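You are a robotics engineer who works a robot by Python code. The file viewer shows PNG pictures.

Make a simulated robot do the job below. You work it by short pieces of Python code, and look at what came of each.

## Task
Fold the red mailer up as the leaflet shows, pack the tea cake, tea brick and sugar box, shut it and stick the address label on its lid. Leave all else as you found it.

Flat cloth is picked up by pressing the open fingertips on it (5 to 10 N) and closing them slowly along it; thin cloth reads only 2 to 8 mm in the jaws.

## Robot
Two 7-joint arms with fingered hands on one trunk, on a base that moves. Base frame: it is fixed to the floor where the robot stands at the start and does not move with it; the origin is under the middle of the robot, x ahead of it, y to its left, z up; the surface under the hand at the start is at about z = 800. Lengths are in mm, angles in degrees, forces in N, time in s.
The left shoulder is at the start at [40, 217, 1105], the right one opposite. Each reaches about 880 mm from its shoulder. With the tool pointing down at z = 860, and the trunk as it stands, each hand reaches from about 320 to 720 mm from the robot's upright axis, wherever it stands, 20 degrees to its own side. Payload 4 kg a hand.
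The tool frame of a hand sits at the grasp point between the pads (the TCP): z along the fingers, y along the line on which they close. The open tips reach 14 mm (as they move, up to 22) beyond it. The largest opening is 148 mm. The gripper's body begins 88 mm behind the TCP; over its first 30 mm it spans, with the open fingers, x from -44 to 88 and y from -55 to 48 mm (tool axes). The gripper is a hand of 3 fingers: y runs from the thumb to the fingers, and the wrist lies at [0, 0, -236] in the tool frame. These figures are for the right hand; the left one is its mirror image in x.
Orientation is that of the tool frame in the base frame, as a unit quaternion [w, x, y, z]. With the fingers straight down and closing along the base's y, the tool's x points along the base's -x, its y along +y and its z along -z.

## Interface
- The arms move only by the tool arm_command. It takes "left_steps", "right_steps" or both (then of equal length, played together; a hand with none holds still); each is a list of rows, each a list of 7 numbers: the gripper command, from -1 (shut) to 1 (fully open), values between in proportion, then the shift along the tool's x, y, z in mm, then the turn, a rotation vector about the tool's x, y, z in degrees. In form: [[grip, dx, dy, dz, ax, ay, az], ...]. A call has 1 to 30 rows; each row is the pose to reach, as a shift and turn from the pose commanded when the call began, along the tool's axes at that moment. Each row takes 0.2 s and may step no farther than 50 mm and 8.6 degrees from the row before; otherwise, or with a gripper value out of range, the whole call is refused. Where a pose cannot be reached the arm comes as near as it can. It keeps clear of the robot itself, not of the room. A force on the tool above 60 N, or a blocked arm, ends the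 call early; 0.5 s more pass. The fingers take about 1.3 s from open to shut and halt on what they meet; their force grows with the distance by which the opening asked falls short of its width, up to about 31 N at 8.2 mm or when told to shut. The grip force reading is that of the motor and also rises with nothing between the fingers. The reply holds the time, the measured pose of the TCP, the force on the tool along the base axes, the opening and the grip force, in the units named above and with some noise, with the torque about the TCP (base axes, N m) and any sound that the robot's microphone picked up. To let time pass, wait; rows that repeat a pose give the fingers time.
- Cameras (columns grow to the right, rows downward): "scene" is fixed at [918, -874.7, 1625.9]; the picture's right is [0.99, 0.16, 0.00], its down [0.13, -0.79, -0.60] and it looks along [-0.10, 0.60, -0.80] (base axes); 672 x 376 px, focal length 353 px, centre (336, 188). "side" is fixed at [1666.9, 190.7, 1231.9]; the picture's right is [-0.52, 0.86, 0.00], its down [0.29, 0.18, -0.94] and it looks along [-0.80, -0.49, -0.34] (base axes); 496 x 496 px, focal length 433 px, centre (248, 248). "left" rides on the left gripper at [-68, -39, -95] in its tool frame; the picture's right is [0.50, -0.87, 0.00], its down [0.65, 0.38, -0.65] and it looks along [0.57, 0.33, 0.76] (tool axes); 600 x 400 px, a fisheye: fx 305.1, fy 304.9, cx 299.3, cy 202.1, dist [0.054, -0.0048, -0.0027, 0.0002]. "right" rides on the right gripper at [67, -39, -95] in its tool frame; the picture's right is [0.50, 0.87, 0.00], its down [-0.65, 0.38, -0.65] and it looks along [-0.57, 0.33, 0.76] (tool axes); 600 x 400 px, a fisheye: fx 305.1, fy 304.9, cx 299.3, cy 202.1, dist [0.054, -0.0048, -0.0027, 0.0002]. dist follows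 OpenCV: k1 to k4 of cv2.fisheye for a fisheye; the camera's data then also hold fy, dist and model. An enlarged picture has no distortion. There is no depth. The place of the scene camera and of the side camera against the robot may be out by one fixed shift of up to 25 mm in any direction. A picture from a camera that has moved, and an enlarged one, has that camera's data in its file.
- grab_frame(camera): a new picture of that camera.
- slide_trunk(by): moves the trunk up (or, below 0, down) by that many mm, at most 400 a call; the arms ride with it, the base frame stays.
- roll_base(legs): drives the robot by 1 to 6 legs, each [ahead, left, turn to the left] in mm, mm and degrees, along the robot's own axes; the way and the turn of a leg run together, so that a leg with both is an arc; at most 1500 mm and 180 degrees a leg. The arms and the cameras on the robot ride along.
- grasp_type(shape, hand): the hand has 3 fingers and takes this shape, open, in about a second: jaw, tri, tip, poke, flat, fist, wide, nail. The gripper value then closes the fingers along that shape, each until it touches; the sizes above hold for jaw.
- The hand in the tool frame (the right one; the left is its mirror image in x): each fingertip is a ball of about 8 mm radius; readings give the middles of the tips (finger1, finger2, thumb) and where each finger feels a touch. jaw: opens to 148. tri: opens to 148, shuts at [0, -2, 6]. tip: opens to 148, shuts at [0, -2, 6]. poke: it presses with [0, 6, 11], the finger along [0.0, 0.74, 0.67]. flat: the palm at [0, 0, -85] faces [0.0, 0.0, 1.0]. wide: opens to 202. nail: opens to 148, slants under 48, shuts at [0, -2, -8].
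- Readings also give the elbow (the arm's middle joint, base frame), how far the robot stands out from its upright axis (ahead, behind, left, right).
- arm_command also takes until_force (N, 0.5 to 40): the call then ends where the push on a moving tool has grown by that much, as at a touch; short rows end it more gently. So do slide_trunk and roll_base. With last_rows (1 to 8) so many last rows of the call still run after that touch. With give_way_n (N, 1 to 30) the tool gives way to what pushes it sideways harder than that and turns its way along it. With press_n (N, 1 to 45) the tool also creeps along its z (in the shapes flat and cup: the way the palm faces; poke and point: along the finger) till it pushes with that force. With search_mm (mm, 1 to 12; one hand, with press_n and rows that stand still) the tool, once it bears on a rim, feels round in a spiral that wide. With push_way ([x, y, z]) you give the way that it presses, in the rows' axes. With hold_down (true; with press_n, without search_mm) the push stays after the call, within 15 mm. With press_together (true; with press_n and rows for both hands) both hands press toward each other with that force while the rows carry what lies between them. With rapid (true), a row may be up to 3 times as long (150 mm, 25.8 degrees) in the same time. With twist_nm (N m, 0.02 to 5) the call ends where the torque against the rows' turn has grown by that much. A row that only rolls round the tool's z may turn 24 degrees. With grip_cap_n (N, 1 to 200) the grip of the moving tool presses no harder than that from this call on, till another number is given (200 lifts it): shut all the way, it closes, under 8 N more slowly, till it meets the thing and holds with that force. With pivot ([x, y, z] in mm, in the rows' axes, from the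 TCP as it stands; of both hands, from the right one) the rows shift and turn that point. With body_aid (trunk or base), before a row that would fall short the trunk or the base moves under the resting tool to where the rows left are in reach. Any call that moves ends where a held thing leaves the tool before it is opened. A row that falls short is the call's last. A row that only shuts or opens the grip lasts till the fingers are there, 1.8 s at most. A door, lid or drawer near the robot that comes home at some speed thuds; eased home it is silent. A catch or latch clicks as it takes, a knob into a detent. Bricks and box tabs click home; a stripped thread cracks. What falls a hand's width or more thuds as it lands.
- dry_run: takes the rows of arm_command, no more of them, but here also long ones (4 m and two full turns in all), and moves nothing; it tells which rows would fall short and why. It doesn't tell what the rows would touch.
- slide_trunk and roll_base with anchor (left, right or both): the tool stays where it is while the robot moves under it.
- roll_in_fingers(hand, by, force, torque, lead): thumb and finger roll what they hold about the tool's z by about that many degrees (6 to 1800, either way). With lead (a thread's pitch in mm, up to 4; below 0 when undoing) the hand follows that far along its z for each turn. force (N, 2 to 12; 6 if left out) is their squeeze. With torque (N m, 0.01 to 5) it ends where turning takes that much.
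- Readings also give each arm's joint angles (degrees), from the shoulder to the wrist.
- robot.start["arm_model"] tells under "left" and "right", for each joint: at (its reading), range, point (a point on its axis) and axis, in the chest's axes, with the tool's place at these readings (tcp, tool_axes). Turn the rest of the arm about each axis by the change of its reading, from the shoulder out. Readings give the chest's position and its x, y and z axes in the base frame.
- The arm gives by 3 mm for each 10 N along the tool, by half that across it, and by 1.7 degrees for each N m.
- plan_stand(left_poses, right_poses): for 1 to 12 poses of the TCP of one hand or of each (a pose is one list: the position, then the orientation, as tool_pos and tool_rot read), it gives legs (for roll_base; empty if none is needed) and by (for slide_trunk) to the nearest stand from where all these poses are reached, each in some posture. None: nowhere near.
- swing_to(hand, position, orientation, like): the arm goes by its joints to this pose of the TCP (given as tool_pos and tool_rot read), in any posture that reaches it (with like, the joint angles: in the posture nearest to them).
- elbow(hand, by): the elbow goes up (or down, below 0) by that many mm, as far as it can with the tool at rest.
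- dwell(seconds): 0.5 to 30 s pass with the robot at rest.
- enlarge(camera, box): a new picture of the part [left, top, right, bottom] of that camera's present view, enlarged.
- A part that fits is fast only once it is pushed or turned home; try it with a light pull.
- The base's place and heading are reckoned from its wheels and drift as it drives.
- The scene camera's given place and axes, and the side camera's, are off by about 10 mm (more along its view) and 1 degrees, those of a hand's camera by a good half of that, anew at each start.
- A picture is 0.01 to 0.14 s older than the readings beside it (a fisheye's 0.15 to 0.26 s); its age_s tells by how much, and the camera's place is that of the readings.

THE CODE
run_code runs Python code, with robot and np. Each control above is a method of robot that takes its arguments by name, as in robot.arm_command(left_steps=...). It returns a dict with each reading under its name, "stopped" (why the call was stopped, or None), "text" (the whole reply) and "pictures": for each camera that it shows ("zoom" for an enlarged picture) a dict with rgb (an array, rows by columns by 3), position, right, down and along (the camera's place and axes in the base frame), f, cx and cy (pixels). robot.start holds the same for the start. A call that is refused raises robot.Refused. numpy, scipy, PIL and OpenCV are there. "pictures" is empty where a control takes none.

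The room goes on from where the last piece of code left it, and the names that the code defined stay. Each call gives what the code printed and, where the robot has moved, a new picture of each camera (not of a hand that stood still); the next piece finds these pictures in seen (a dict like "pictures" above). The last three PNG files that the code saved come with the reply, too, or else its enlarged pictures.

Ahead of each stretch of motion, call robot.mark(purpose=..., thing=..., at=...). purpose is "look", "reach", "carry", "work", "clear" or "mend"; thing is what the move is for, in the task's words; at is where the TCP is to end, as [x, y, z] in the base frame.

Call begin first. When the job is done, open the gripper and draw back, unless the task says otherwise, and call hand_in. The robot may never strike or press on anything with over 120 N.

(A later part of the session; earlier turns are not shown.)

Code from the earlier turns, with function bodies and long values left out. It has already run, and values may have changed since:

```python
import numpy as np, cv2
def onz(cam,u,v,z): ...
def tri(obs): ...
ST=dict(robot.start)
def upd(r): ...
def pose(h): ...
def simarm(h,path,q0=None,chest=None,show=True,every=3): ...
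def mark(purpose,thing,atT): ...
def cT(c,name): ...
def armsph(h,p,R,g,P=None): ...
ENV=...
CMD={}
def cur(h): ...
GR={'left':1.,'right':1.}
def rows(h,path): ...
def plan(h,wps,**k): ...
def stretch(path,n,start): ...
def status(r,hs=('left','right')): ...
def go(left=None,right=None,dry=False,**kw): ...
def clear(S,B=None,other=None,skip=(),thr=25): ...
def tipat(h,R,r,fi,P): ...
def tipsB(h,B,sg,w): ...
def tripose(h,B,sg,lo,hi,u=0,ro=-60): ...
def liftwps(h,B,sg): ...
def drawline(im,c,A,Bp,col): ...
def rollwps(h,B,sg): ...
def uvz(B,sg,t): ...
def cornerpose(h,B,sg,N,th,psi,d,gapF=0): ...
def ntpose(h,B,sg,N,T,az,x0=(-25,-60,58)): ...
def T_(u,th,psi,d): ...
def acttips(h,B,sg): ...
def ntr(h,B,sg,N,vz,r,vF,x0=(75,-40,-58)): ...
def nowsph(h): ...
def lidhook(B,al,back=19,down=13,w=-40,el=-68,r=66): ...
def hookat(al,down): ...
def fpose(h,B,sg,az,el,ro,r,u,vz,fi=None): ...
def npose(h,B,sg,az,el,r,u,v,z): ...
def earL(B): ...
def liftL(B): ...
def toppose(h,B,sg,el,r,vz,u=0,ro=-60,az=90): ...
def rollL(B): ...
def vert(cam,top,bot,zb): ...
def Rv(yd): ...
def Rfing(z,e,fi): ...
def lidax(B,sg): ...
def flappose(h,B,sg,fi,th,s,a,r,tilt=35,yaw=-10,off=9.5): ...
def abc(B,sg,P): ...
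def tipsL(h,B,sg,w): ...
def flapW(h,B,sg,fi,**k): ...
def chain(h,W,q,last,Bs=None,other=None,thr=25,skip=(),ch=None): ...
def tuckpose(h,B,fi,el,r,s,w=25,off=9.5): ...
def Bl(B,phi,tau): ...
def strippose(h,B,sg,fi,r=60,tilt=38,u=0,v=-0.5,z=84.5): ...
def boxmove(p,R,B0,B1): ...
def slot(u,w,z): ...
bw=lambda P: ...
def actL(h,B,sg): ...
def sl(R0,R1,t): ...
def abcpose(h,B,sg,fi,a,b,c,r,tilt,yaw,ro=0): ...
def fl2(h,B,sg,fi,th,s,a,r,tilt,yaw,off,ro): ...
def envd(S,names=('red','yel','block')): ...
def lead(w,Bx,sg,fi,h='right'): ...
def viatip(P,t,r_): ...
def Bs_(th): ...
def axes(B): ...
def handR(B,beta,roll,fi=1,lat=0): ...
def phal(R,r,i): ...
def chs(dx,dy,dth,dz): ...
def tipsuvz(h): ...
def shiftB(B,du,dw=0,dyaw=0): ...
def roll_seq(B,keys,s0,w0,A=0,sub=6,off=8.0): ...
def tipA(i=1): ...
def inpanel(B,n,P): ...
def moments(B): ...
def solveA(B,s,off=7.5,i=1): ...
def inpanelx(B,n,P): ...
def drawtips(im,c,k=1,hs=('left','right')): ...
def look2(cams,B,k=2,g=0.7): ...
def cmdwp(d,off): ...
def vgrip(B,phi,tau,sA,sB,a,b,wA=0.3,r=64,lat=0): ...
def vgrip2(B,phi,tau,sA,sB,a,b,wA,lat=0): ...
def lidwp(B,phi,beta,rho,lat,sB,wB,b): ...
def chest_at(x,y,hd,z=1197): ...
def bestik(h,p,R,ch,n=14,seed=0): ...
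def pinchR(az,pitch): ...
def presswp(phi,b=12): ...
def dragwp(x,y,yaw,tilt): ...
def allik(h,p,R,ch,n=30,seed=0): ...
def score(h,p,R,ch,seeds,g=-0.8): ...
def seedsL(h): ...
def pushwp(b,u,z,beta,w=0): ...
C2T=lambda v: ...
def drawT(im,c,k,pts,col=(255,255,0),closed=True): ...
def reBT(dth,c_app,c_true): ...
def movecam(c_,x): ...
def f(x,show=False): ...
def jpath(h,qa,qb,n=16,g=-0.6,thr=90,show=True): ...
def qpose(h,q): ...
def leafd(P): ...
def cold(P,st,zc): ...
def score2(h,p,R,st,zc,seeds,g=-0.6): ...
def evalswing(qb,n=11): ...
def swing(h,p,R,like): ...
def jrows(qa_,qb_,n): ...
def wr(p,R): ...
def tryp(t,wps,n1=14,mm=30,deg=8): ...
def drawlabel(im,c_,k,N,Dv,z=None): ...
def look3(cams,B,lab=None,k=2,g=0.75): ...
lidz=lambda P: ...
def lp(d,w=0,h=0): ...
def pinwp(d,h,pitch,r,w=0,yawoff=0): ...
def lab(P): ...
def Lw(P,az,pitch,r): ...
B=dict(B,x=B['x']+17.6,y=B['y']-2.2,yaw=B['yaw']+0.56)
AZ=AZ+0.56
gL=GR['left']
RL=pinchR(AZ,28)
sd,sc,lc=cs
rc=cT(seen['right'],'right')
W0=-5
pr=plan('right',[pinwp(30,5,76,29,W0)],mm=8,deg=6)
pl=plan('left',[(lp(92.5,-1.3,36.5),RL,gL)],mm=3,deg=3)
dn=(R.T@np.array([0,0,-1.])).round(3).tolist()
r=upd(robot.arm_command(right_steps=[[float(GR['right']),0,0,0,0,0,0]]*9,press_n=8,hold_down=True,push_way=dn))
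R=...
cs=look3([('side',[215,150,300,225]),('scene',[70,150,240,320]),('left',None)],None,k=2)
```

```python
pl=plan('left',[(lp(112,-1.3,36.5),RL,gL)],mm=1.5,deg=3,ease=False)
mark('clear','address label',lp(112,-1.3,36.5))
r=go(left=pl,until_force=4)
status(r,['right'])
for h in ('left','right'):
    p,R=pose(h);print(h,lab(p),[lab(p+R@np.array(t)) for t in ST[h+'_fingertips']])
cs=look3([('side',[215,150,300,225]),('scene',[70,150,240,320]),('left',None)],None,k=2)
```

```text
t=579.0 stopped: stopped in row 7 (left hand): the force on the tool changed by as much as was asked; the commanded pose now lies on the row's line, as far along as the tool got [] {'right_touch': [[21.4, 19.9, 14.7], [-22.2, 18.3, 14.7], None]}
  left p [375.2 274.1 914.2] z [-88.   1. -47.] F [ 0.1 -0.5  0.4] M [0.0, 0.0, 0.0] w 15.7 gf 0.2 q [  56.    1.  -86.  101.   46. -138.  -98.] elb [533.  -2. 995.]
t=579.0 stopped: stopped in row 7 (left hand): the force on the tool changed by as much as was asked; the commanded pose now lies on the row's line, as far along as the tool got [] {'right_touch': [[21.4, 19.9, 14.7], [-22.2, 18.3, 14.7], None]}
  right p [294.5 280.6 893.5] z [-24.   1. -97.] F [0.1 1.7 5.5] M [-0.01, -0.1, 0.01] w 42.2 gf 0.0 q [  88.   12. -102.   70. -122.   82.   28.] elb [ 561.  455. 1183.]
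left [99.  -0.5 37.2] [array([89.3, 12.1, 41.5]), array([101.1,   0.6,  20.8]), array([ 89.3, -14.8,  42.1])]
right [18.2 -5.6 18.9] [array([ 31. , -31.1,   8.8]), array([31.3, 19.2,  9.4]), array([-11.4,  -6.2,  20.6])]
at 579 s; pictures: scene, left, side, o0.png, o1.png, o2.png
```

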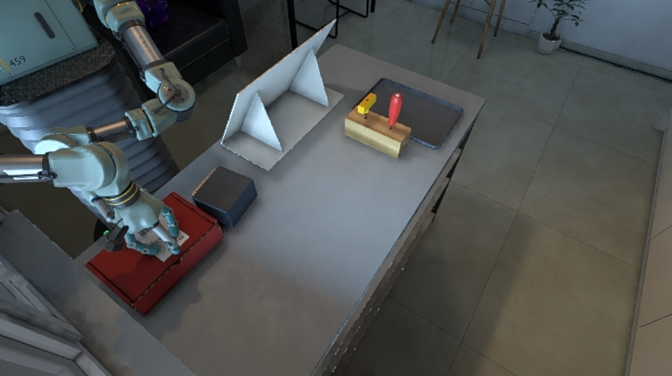

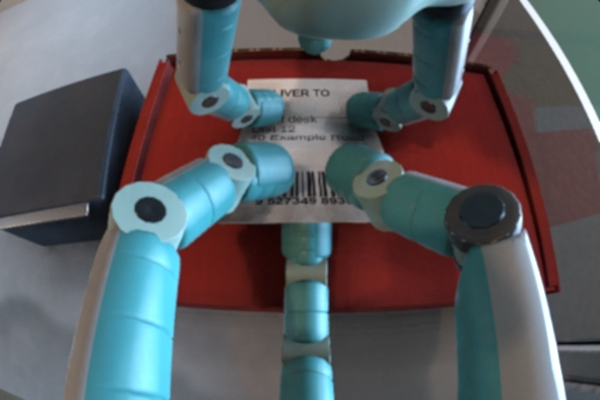

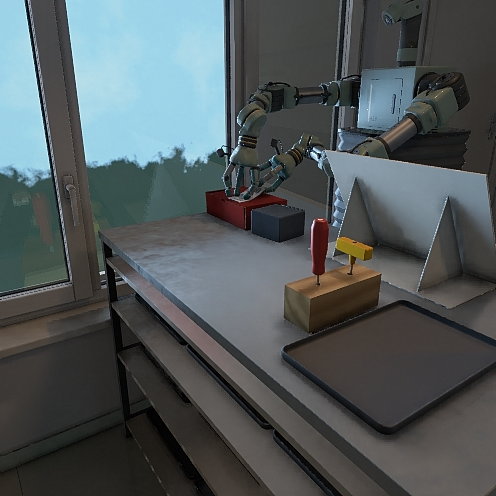

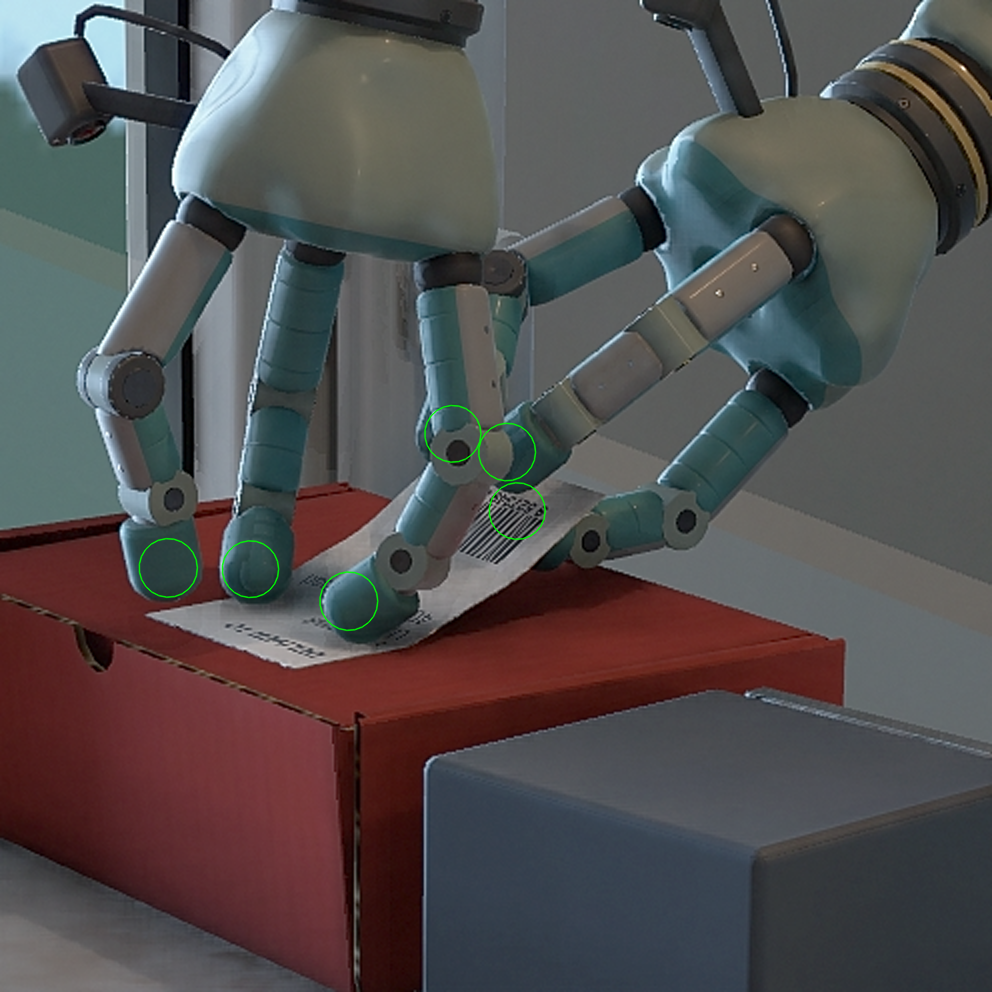

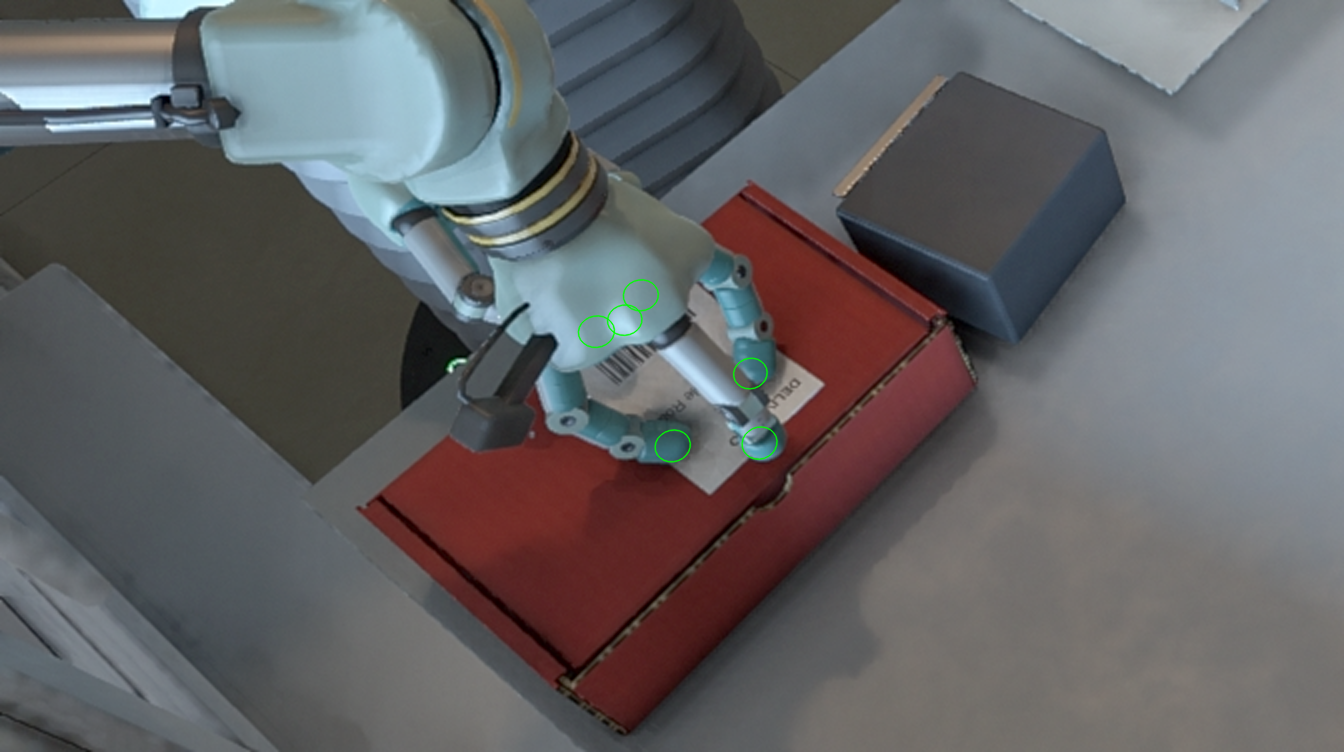

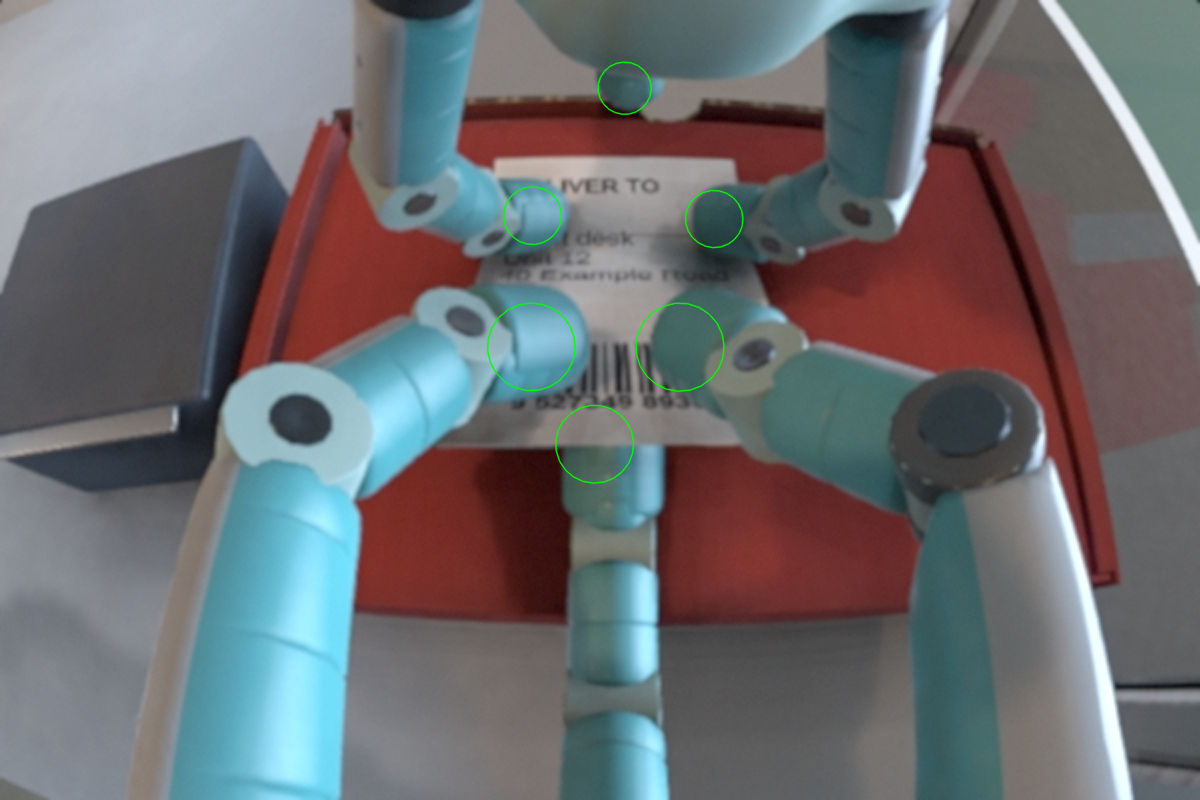

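```python
CMD.pop('left',None)
pl=plan('left',[(lp(130,0,40),RL,gL)],mm=4.5,deg=3,ease=False)
mark('clear','address label',lp(130,0,40))
r=go(left=pl,until_force=4)
status(r,['right'])
for h in ('left','right'):
    p,R=pose(h);print(h,lab(p),[lab(p+R@np.array(t)) for t in ST[h+'_fingertips']])
cs=look3([('side',[215,150,300,225]),('scene',[70,150,240,320]),('left',None)],None,k=2)
```

```text
t=581.2 stopped: None [] {'right_touch': [[22.1, 17.7, 15.3], [-21.7, 17.2, 15.3], None]}
  left p [405.6 274.4 916.8] z [-88.   1. -47.] F [-0.1  0.2  0.1] M [-0.02, 0.01, -0.01] w 15.7 gf 0.1 q [  51.   -1.  -83.  104.   46. -147.  -96.] elb [552.   4. 974.]
t=581.2 stopped: None [] {'right_touch': [[22.1, 17.7, 15.3], [-21.7, 17.2, 15.3], None]}
  right p [296.2 279.4 894.7] z [-24.   1. -97.] F [ 0.4 -0.1  9. ] M [0.05, -0.1, 0.01] w 40.4 gf 0.2 q [  88.   12. -102.   70. -122.   82.   28.] elb [ 561.  455. 1183.]
left [129.4  -1.4  38.9] [array([119.6,  11.2,  43.2]), array([131.4,  -1.1,  21.8]), array([119.5, -15.7,  43.8])]
right [19.9 -4.4 20.1] [array([ 32.7, -29.9,   9.9]), array([32.1, 20.6, 10.4]), array([-9.6, -5. , 21.7])]
at 581 s; pictures: scene, left, side, o0.png, o1.png, o2.png
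```

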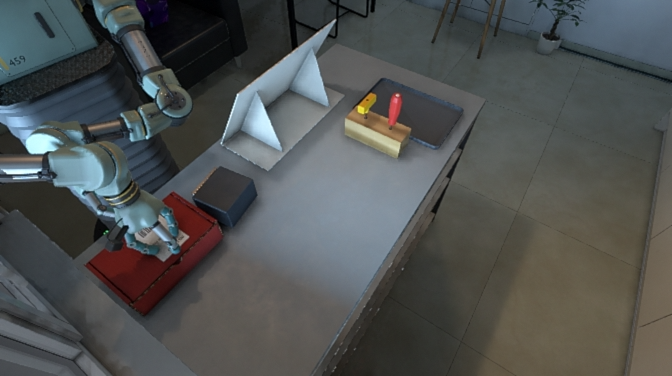

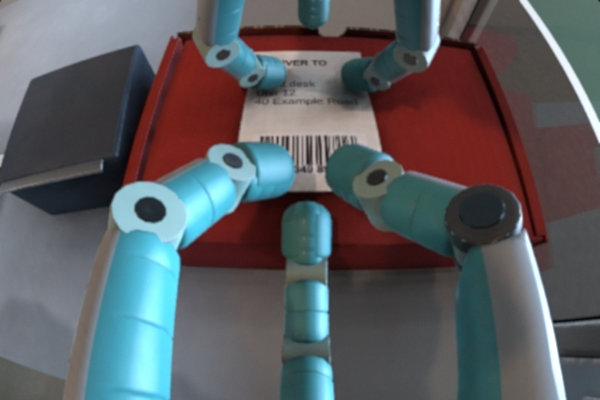

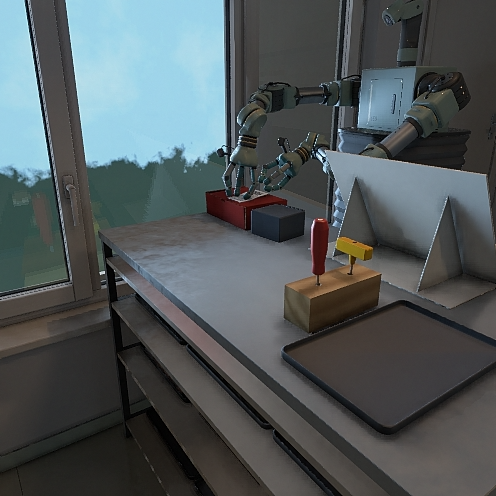

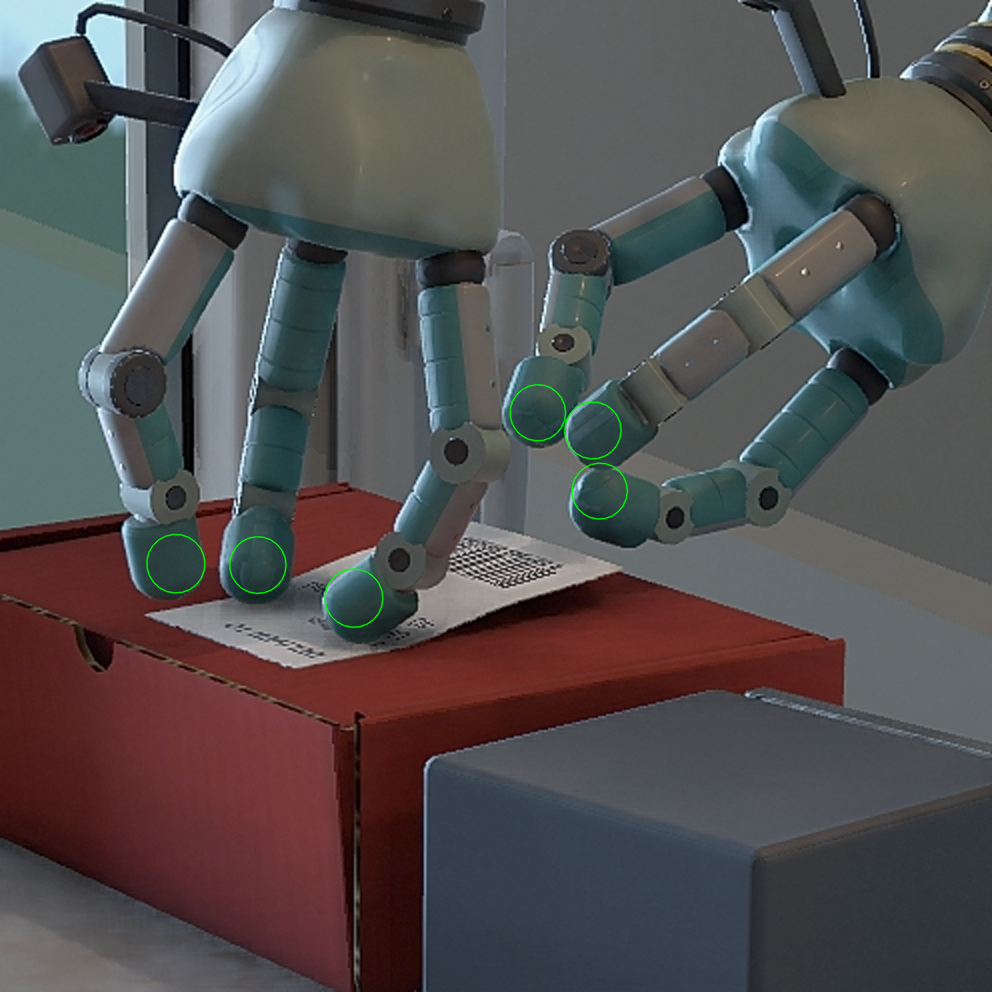

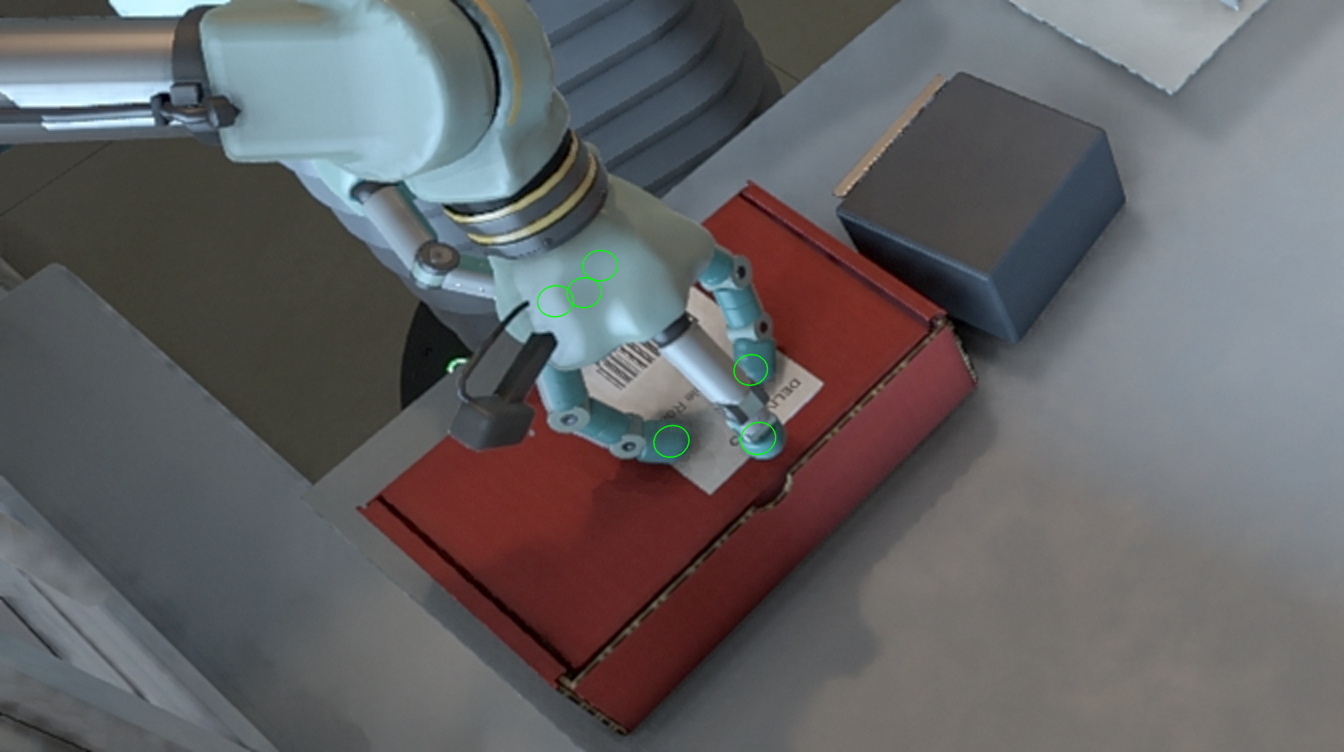

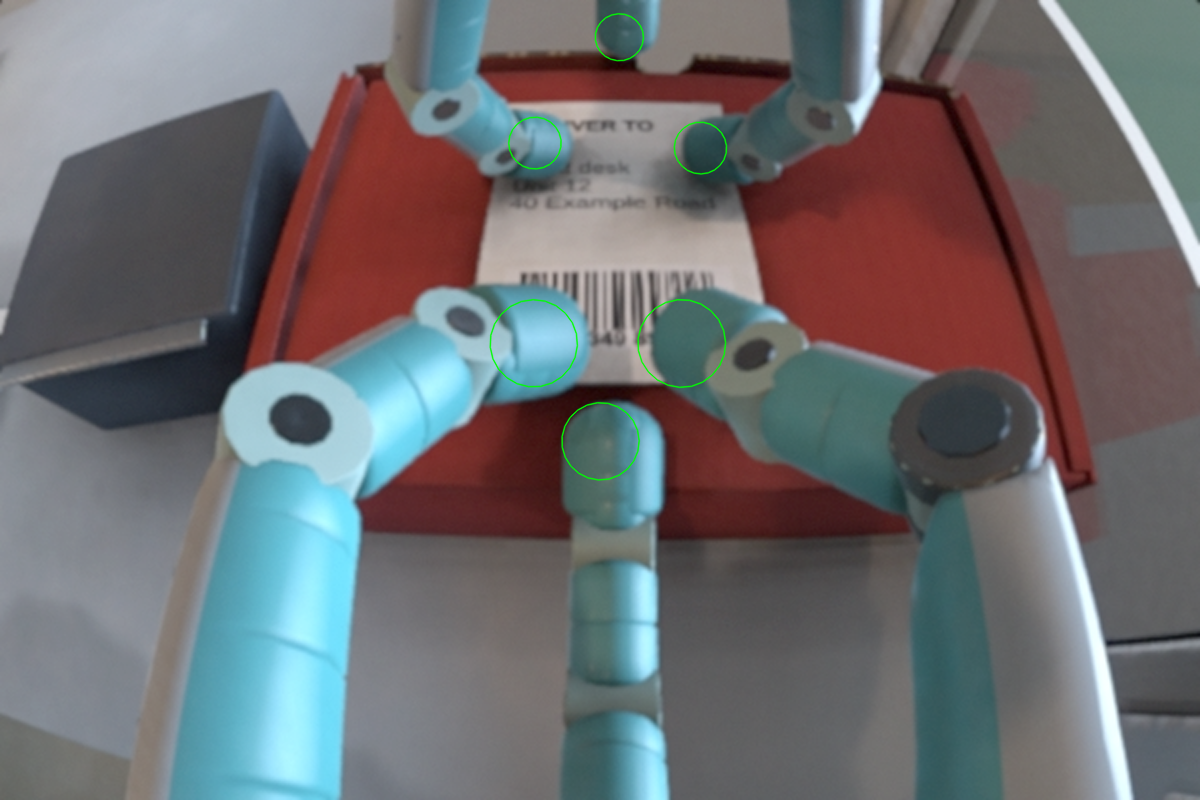

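```python
CMD.pop('left',None);CMD.pop('right',None)
W1=[Lw(lp(130,40,85),AZ-8,30,22),Lw([390,125,1020],AZ-32,35,82)]
pl=plan('left',W1,mm=24,deg=6)
pr=plan('right',[pinwp(33,10,78,29,W0),pinwp(52,16,88,29,W0),pinwp(58,13,91.5,29,W0),pinwp(58,2,91.5,29,W0)],mm=8,deg=3.5)
n=max(len(pl),len(pr));print(len(pl),len(pr))
pl_=stretch(pl,n,cur('left'));pr_=stretch(pr,n,cur('right'))
ol=simarm('left',pl_,show=False);orr=simarm('right',pr_,show=False)
for i in range(0,n):
    S=armsph('left',*pl_[i],ol[i][2]);S2=armsph('right',*pr_[i],orr[i][2])
    print(i,pl_[i][0].round(),ol[i][0].round(),'leaf %.0f'%leafd(S).min(),clear(S,B,S2,('leaflet','shelves'),45),'| R',orr[i][0].round(),orr[i][2][3].round(),'e%.0f'%orr[i][1])
q,last=chain('right',[pinwp(98,0,91.5,29,W0),pinwp(104,0,91.5,12,W0)],orr[-1][0],pr[-1],B,S,thr=40,skip=('leaflet','shelves'))
print(robot.dry_run(left_steps=rows('left',pl_),right_steps=rows('right',pr_))['text'])
print(ENV['wall'])
```

```text
9 8
0 [406. 266. 928.] [  52.    1.  -82.  108.   48. -147.  -98.] leaf 140 lid/f1:23 rear/f1:23 | R [  88.   11. -102.   68. -120.   82.   26.] [ 562.  452. 1184.] e0
1 [406. 251. 946.] [  53.    5.  -80.  114.   52. -147. -101.] leaf 130 lid/f1:39 rear/f1:39 other:body/th:42 | R [  89.   11. -102.   66. -119.   84.   23.] [ 561.  448. 1188.] e0
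2 [405. 234. 962.] [  54.    8.  -78.  120.   55. -147. -103.] leaf 123 other:body/tipT:40 | R [  89.   10. -102.   63. -116.   86.   20.] [ 559.  441. 1190.] e0
3 [405. 217. 975.] [  57.   13.  -77.  125.   57. -143. -107.] leaf 120 other:body/tipT:35 | R [  90.    9. -102.   61. -114.   89.   17.] [ 557.  435. 1192.] e0
4 [403. 198. 988.] [  61.   19.  -77.  130.   59. -135. -112.] leaf 121 other:body/tipT:35 | R [  90.    8. -103.   59. -112.   91.   14.] [ 556.  429. 1193.] e0
5 [400. 178. 999.] [  64.   25.  -77.  134.   59. -126. -119.] leaf 128 other:body/tipT:40 | R [  90.    6. -104.   56. -111.   94.   10.] [ 554.  422. 1193.] e0
6 [ 396.  157. 1009.] [  66.   32.  -76.  136.   59. -115. -128.] leaf 141  | R [  90.    5. -104.   53. -110.   96.    8.] [ 552.  416. 1190.] e0
7 [ 392.  134. 1017.] [  67.   39.  -74.  138.   59. -103. -138.] leaf 134  | R [  89.    5. -104.   53. -110.   95.    8.] [ 552.  415. 1186.] e0
8 [ 390.  125. 1020.] [  68.   42.  -73.  138.   59.  -98. -142.] leaf 127  | R [  89.    5. -104.   53. -110.   95.    8.] [ 552.  414. 1184.] e0
  [360. 279. 894.] [  89.   12. -104.   69. -112.   93.   19.] elb [ 563.  454. 1190.] e0 wall/elbow:-11 lid/tip1:3 rear/tip1:29
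  [374. 279. 894.] [  90.   14. -104.   74. -113.   93.   23.] elb [ 567.  466. 1191.] e0 wall/elbow:-23 lid/tip1:3 rear/tip1:23
every row is in reach
left fingertips at the last pose, as now bent (base frame): [[482.0, -369.0, 1022.0], [463.0, -365.0, 1003.0], [459.0, -384.0, 1023.0]]
right fingertips at the last pose, as now bent (base frame): [[444.0, -557.0, 885.0], [466.0, -512.0, 885.0], [495.0, -553.0, 884.0]]
([-100, 505, 0], [2000, 700, 2500])
at 581 s; pictures: scene, side
```

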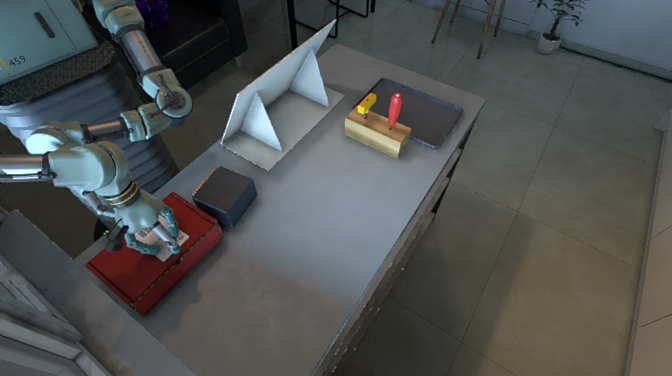

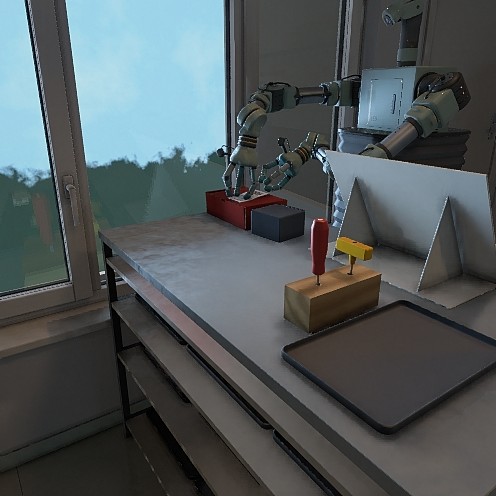

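```python
def dab(F,n=5):
    p,R=pose('right')
    r=upd(robot.arm_command(right_steps=[[float(GR['right']),0,0,0,0,0,0]]*n,press_n=F));CMD.pop('right',None);status(r,['right'])
    p,R=pose('right');print([lab(p+R@np.array(t)) for t in ST['right_fingertips']],ST.get('right_mean force'))
pr=plan('right',[pinwp(33,11,78,29,W0),pinwp(52,17,88,29,W0),pinwp(58,14,91.5,29,W0),pinwp(58,4,91.5,29,W0)],mm=8,deg=3.5)
mark('work','address label',pinwp(58,0,91.5,29,W0)[0])
r=go(left=pl,right=pr)
p,R=pose('right');print([lab(p+R@np.array(t)) for t in ST['right_fingertips']])
dab(14)
cs=look3([('side',[215,150,300,225]),('scene',[70,150,240,320]),('left',None)],None,k=2)
```

```text
t=584.5 stopped: None [] {}
  left p [ 389.7  124.  1019.2] z [-69.  45. -57.] F [ 0.7  0.4 -1.5] M [-0.02, -0.01, 0.01] w 147.7 gf 0.1 q [  67.   42.  -72.  139.   59. -100. -141.] elb [ 516. -252. 1097.]
  right p [316.4 282.1 893.1] z [   2.   -0. -100.] F [ 0.8 -0.2 -0.1] M [0.0, 0.02, -0.04] w 42.1 gf 0.1 q [  89.    7. -104.   56. -110.   94.   10.] elb [ 552.  422. 1184.]
[array([ 54.9, -33. ,  11.2]), array([54.7, 17.2, 12.4]), array([11.3, -7.9, 11.9])]
t=586.2 stopped: None [] {'right_touch': [[24.3, 15.7, 15.9], [-23.3, 14.2, 15.4], None]}
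  right p [316.8 281.8 891. ] z [   2.    0. -100.] F [ 1.6  0.6 14.6] M [0.04, -0.24, 0.03] w 43.5 gf 0.0 q [  88.    6. -104.   54. -110.   94.    9.] elb [ 553.  419. 1184.]
[array([ 54.6, -32.6,   9.5]), array([55. , 17.5, 10.2]), array([10.5, -6.7,  9.5])] [-1.35, -0.47, 11.75]
at 586 s; pictures: scene, right, left, side, o0.png, o1.png, o2.png
```

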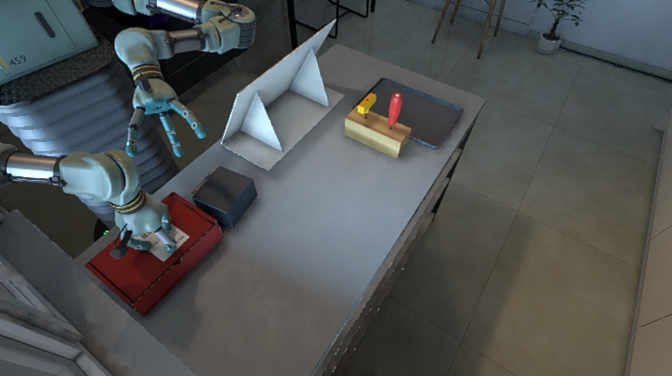

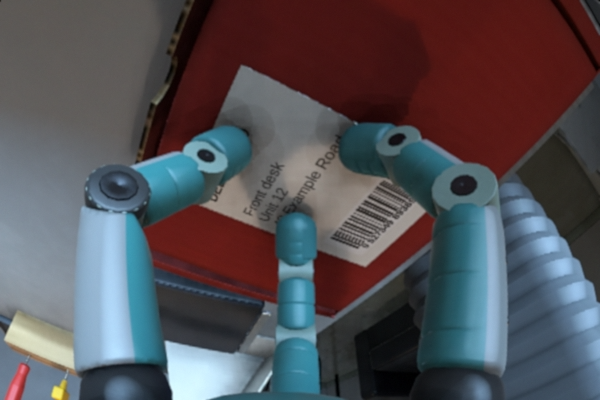

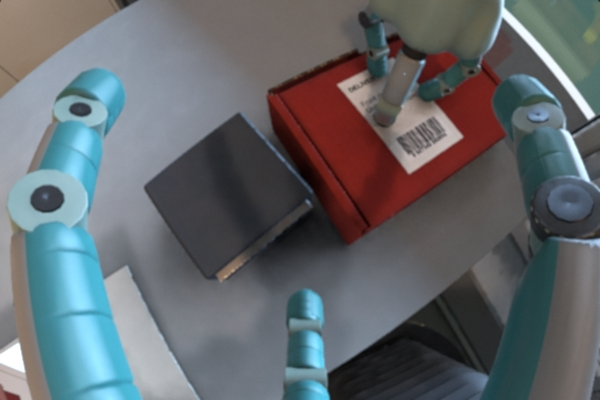

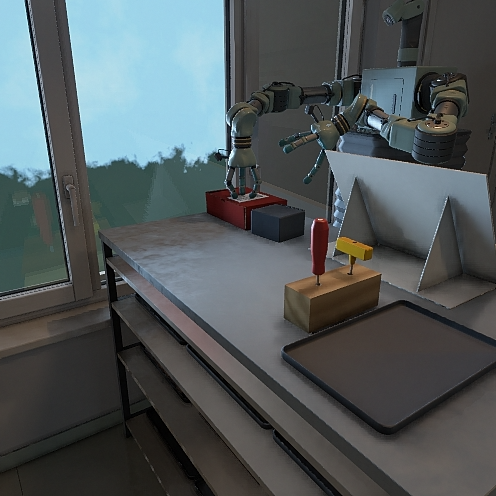

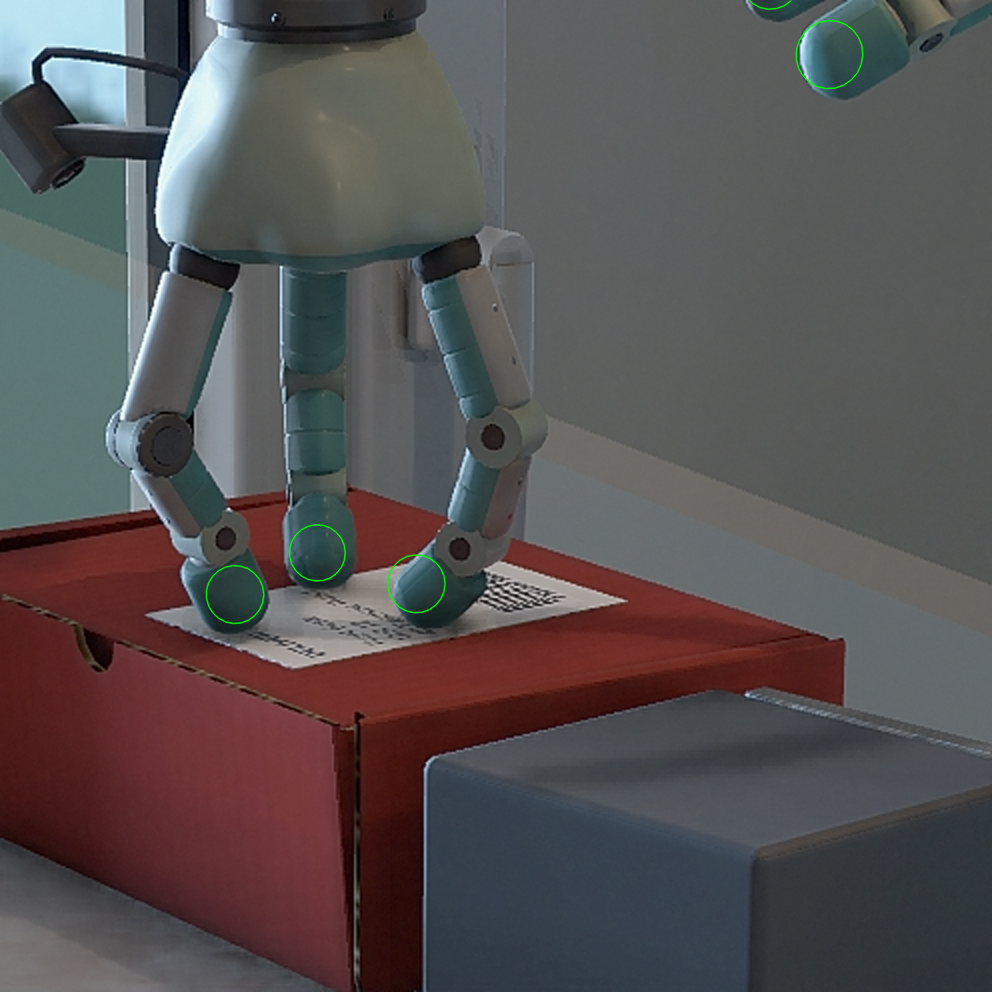

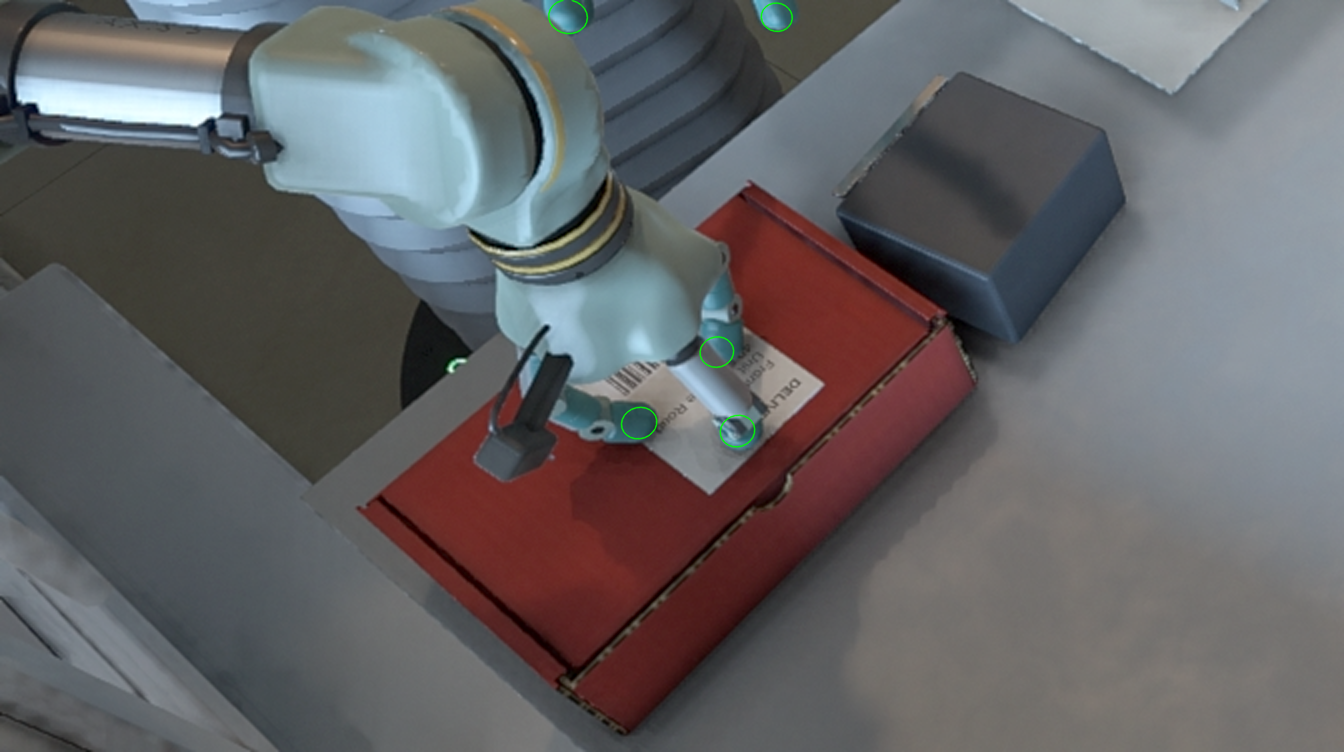

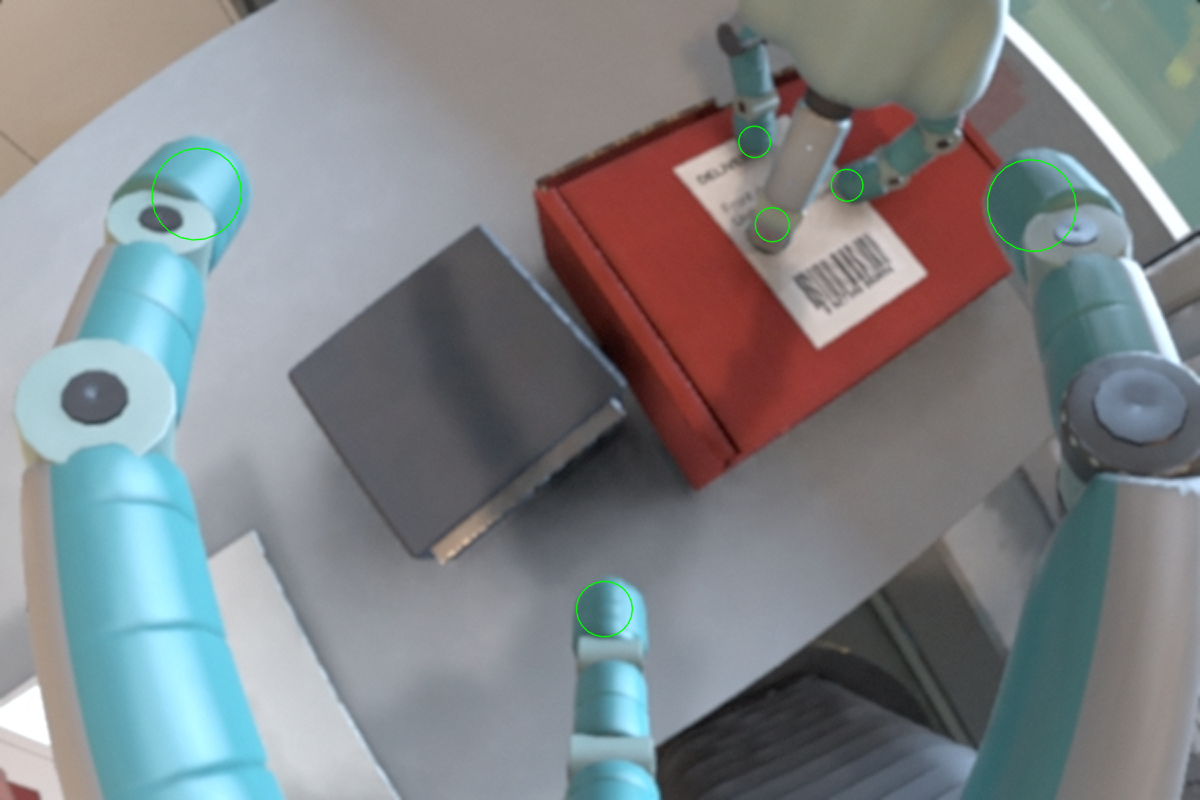

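```python
W0=-1
pr=plan('right',[pinwp(58,13,92,29,-6),pinwp(78,17,93,29,-3),pinwp(100,14,93.5,29,W0),pinwp(100,7,93.5,29,W0)],mm=9,deg=3.5)
mark('work','address label',pinwp(100,0,93.5,29,W0)[0])
r=go(right=pr)
p,R=pose('right');print([lab(p+R@np.array(t)) for t in ST['right_fingertips']])
dab(16,6)
cs=look3([('side',[215,150,300,225]),('left',[300,10,520,200])],None,k=2)
```

```text
t=588.5 stopped: None [] {'right_touch': [None, None, [1.1, -31.9, 15.1]]}
  right p [361.3 274.6 893.4] z [   5.   -0. -100.] F [0.  0.4 1.5] M [-0.03, 0.02, 0.04] w 42.1 gf 0.0 q [  90.   12. -104.   70. -112.   94.   20.] elb [ 560.  457. 1190.]
[array([ 99.6, -25.9,  11.1]), array([99.9, 23.8, 11.8]), array([57.3, -0.8,  9.8])]
t=590.2 stopped: None [] {'right_touch': [[26.0, 9.5, 14.8], [-26.1, 10.9, 14.7], [0.7, -30.1, 14.1]]}
  right p [362.3 273.3 892.1] z [   5.   -0. -100.] F [ 0.5  1.9 16.6] M [0.01, 0.28, -0.04] w 40.3 gf 0.0 q [  90.   11. -104.   70. -112.   94.   19.] elb [ 559.  457. 1191.]
[array([100.6, -24.5,   9.8]), array([100. ,  25.5,   9.5]), array([58.2,  0.4,  8.5])] [-0.6, -1.0, 13.64]
at 590 s; pictures: scene, right, side, o0.png, o1.png
```

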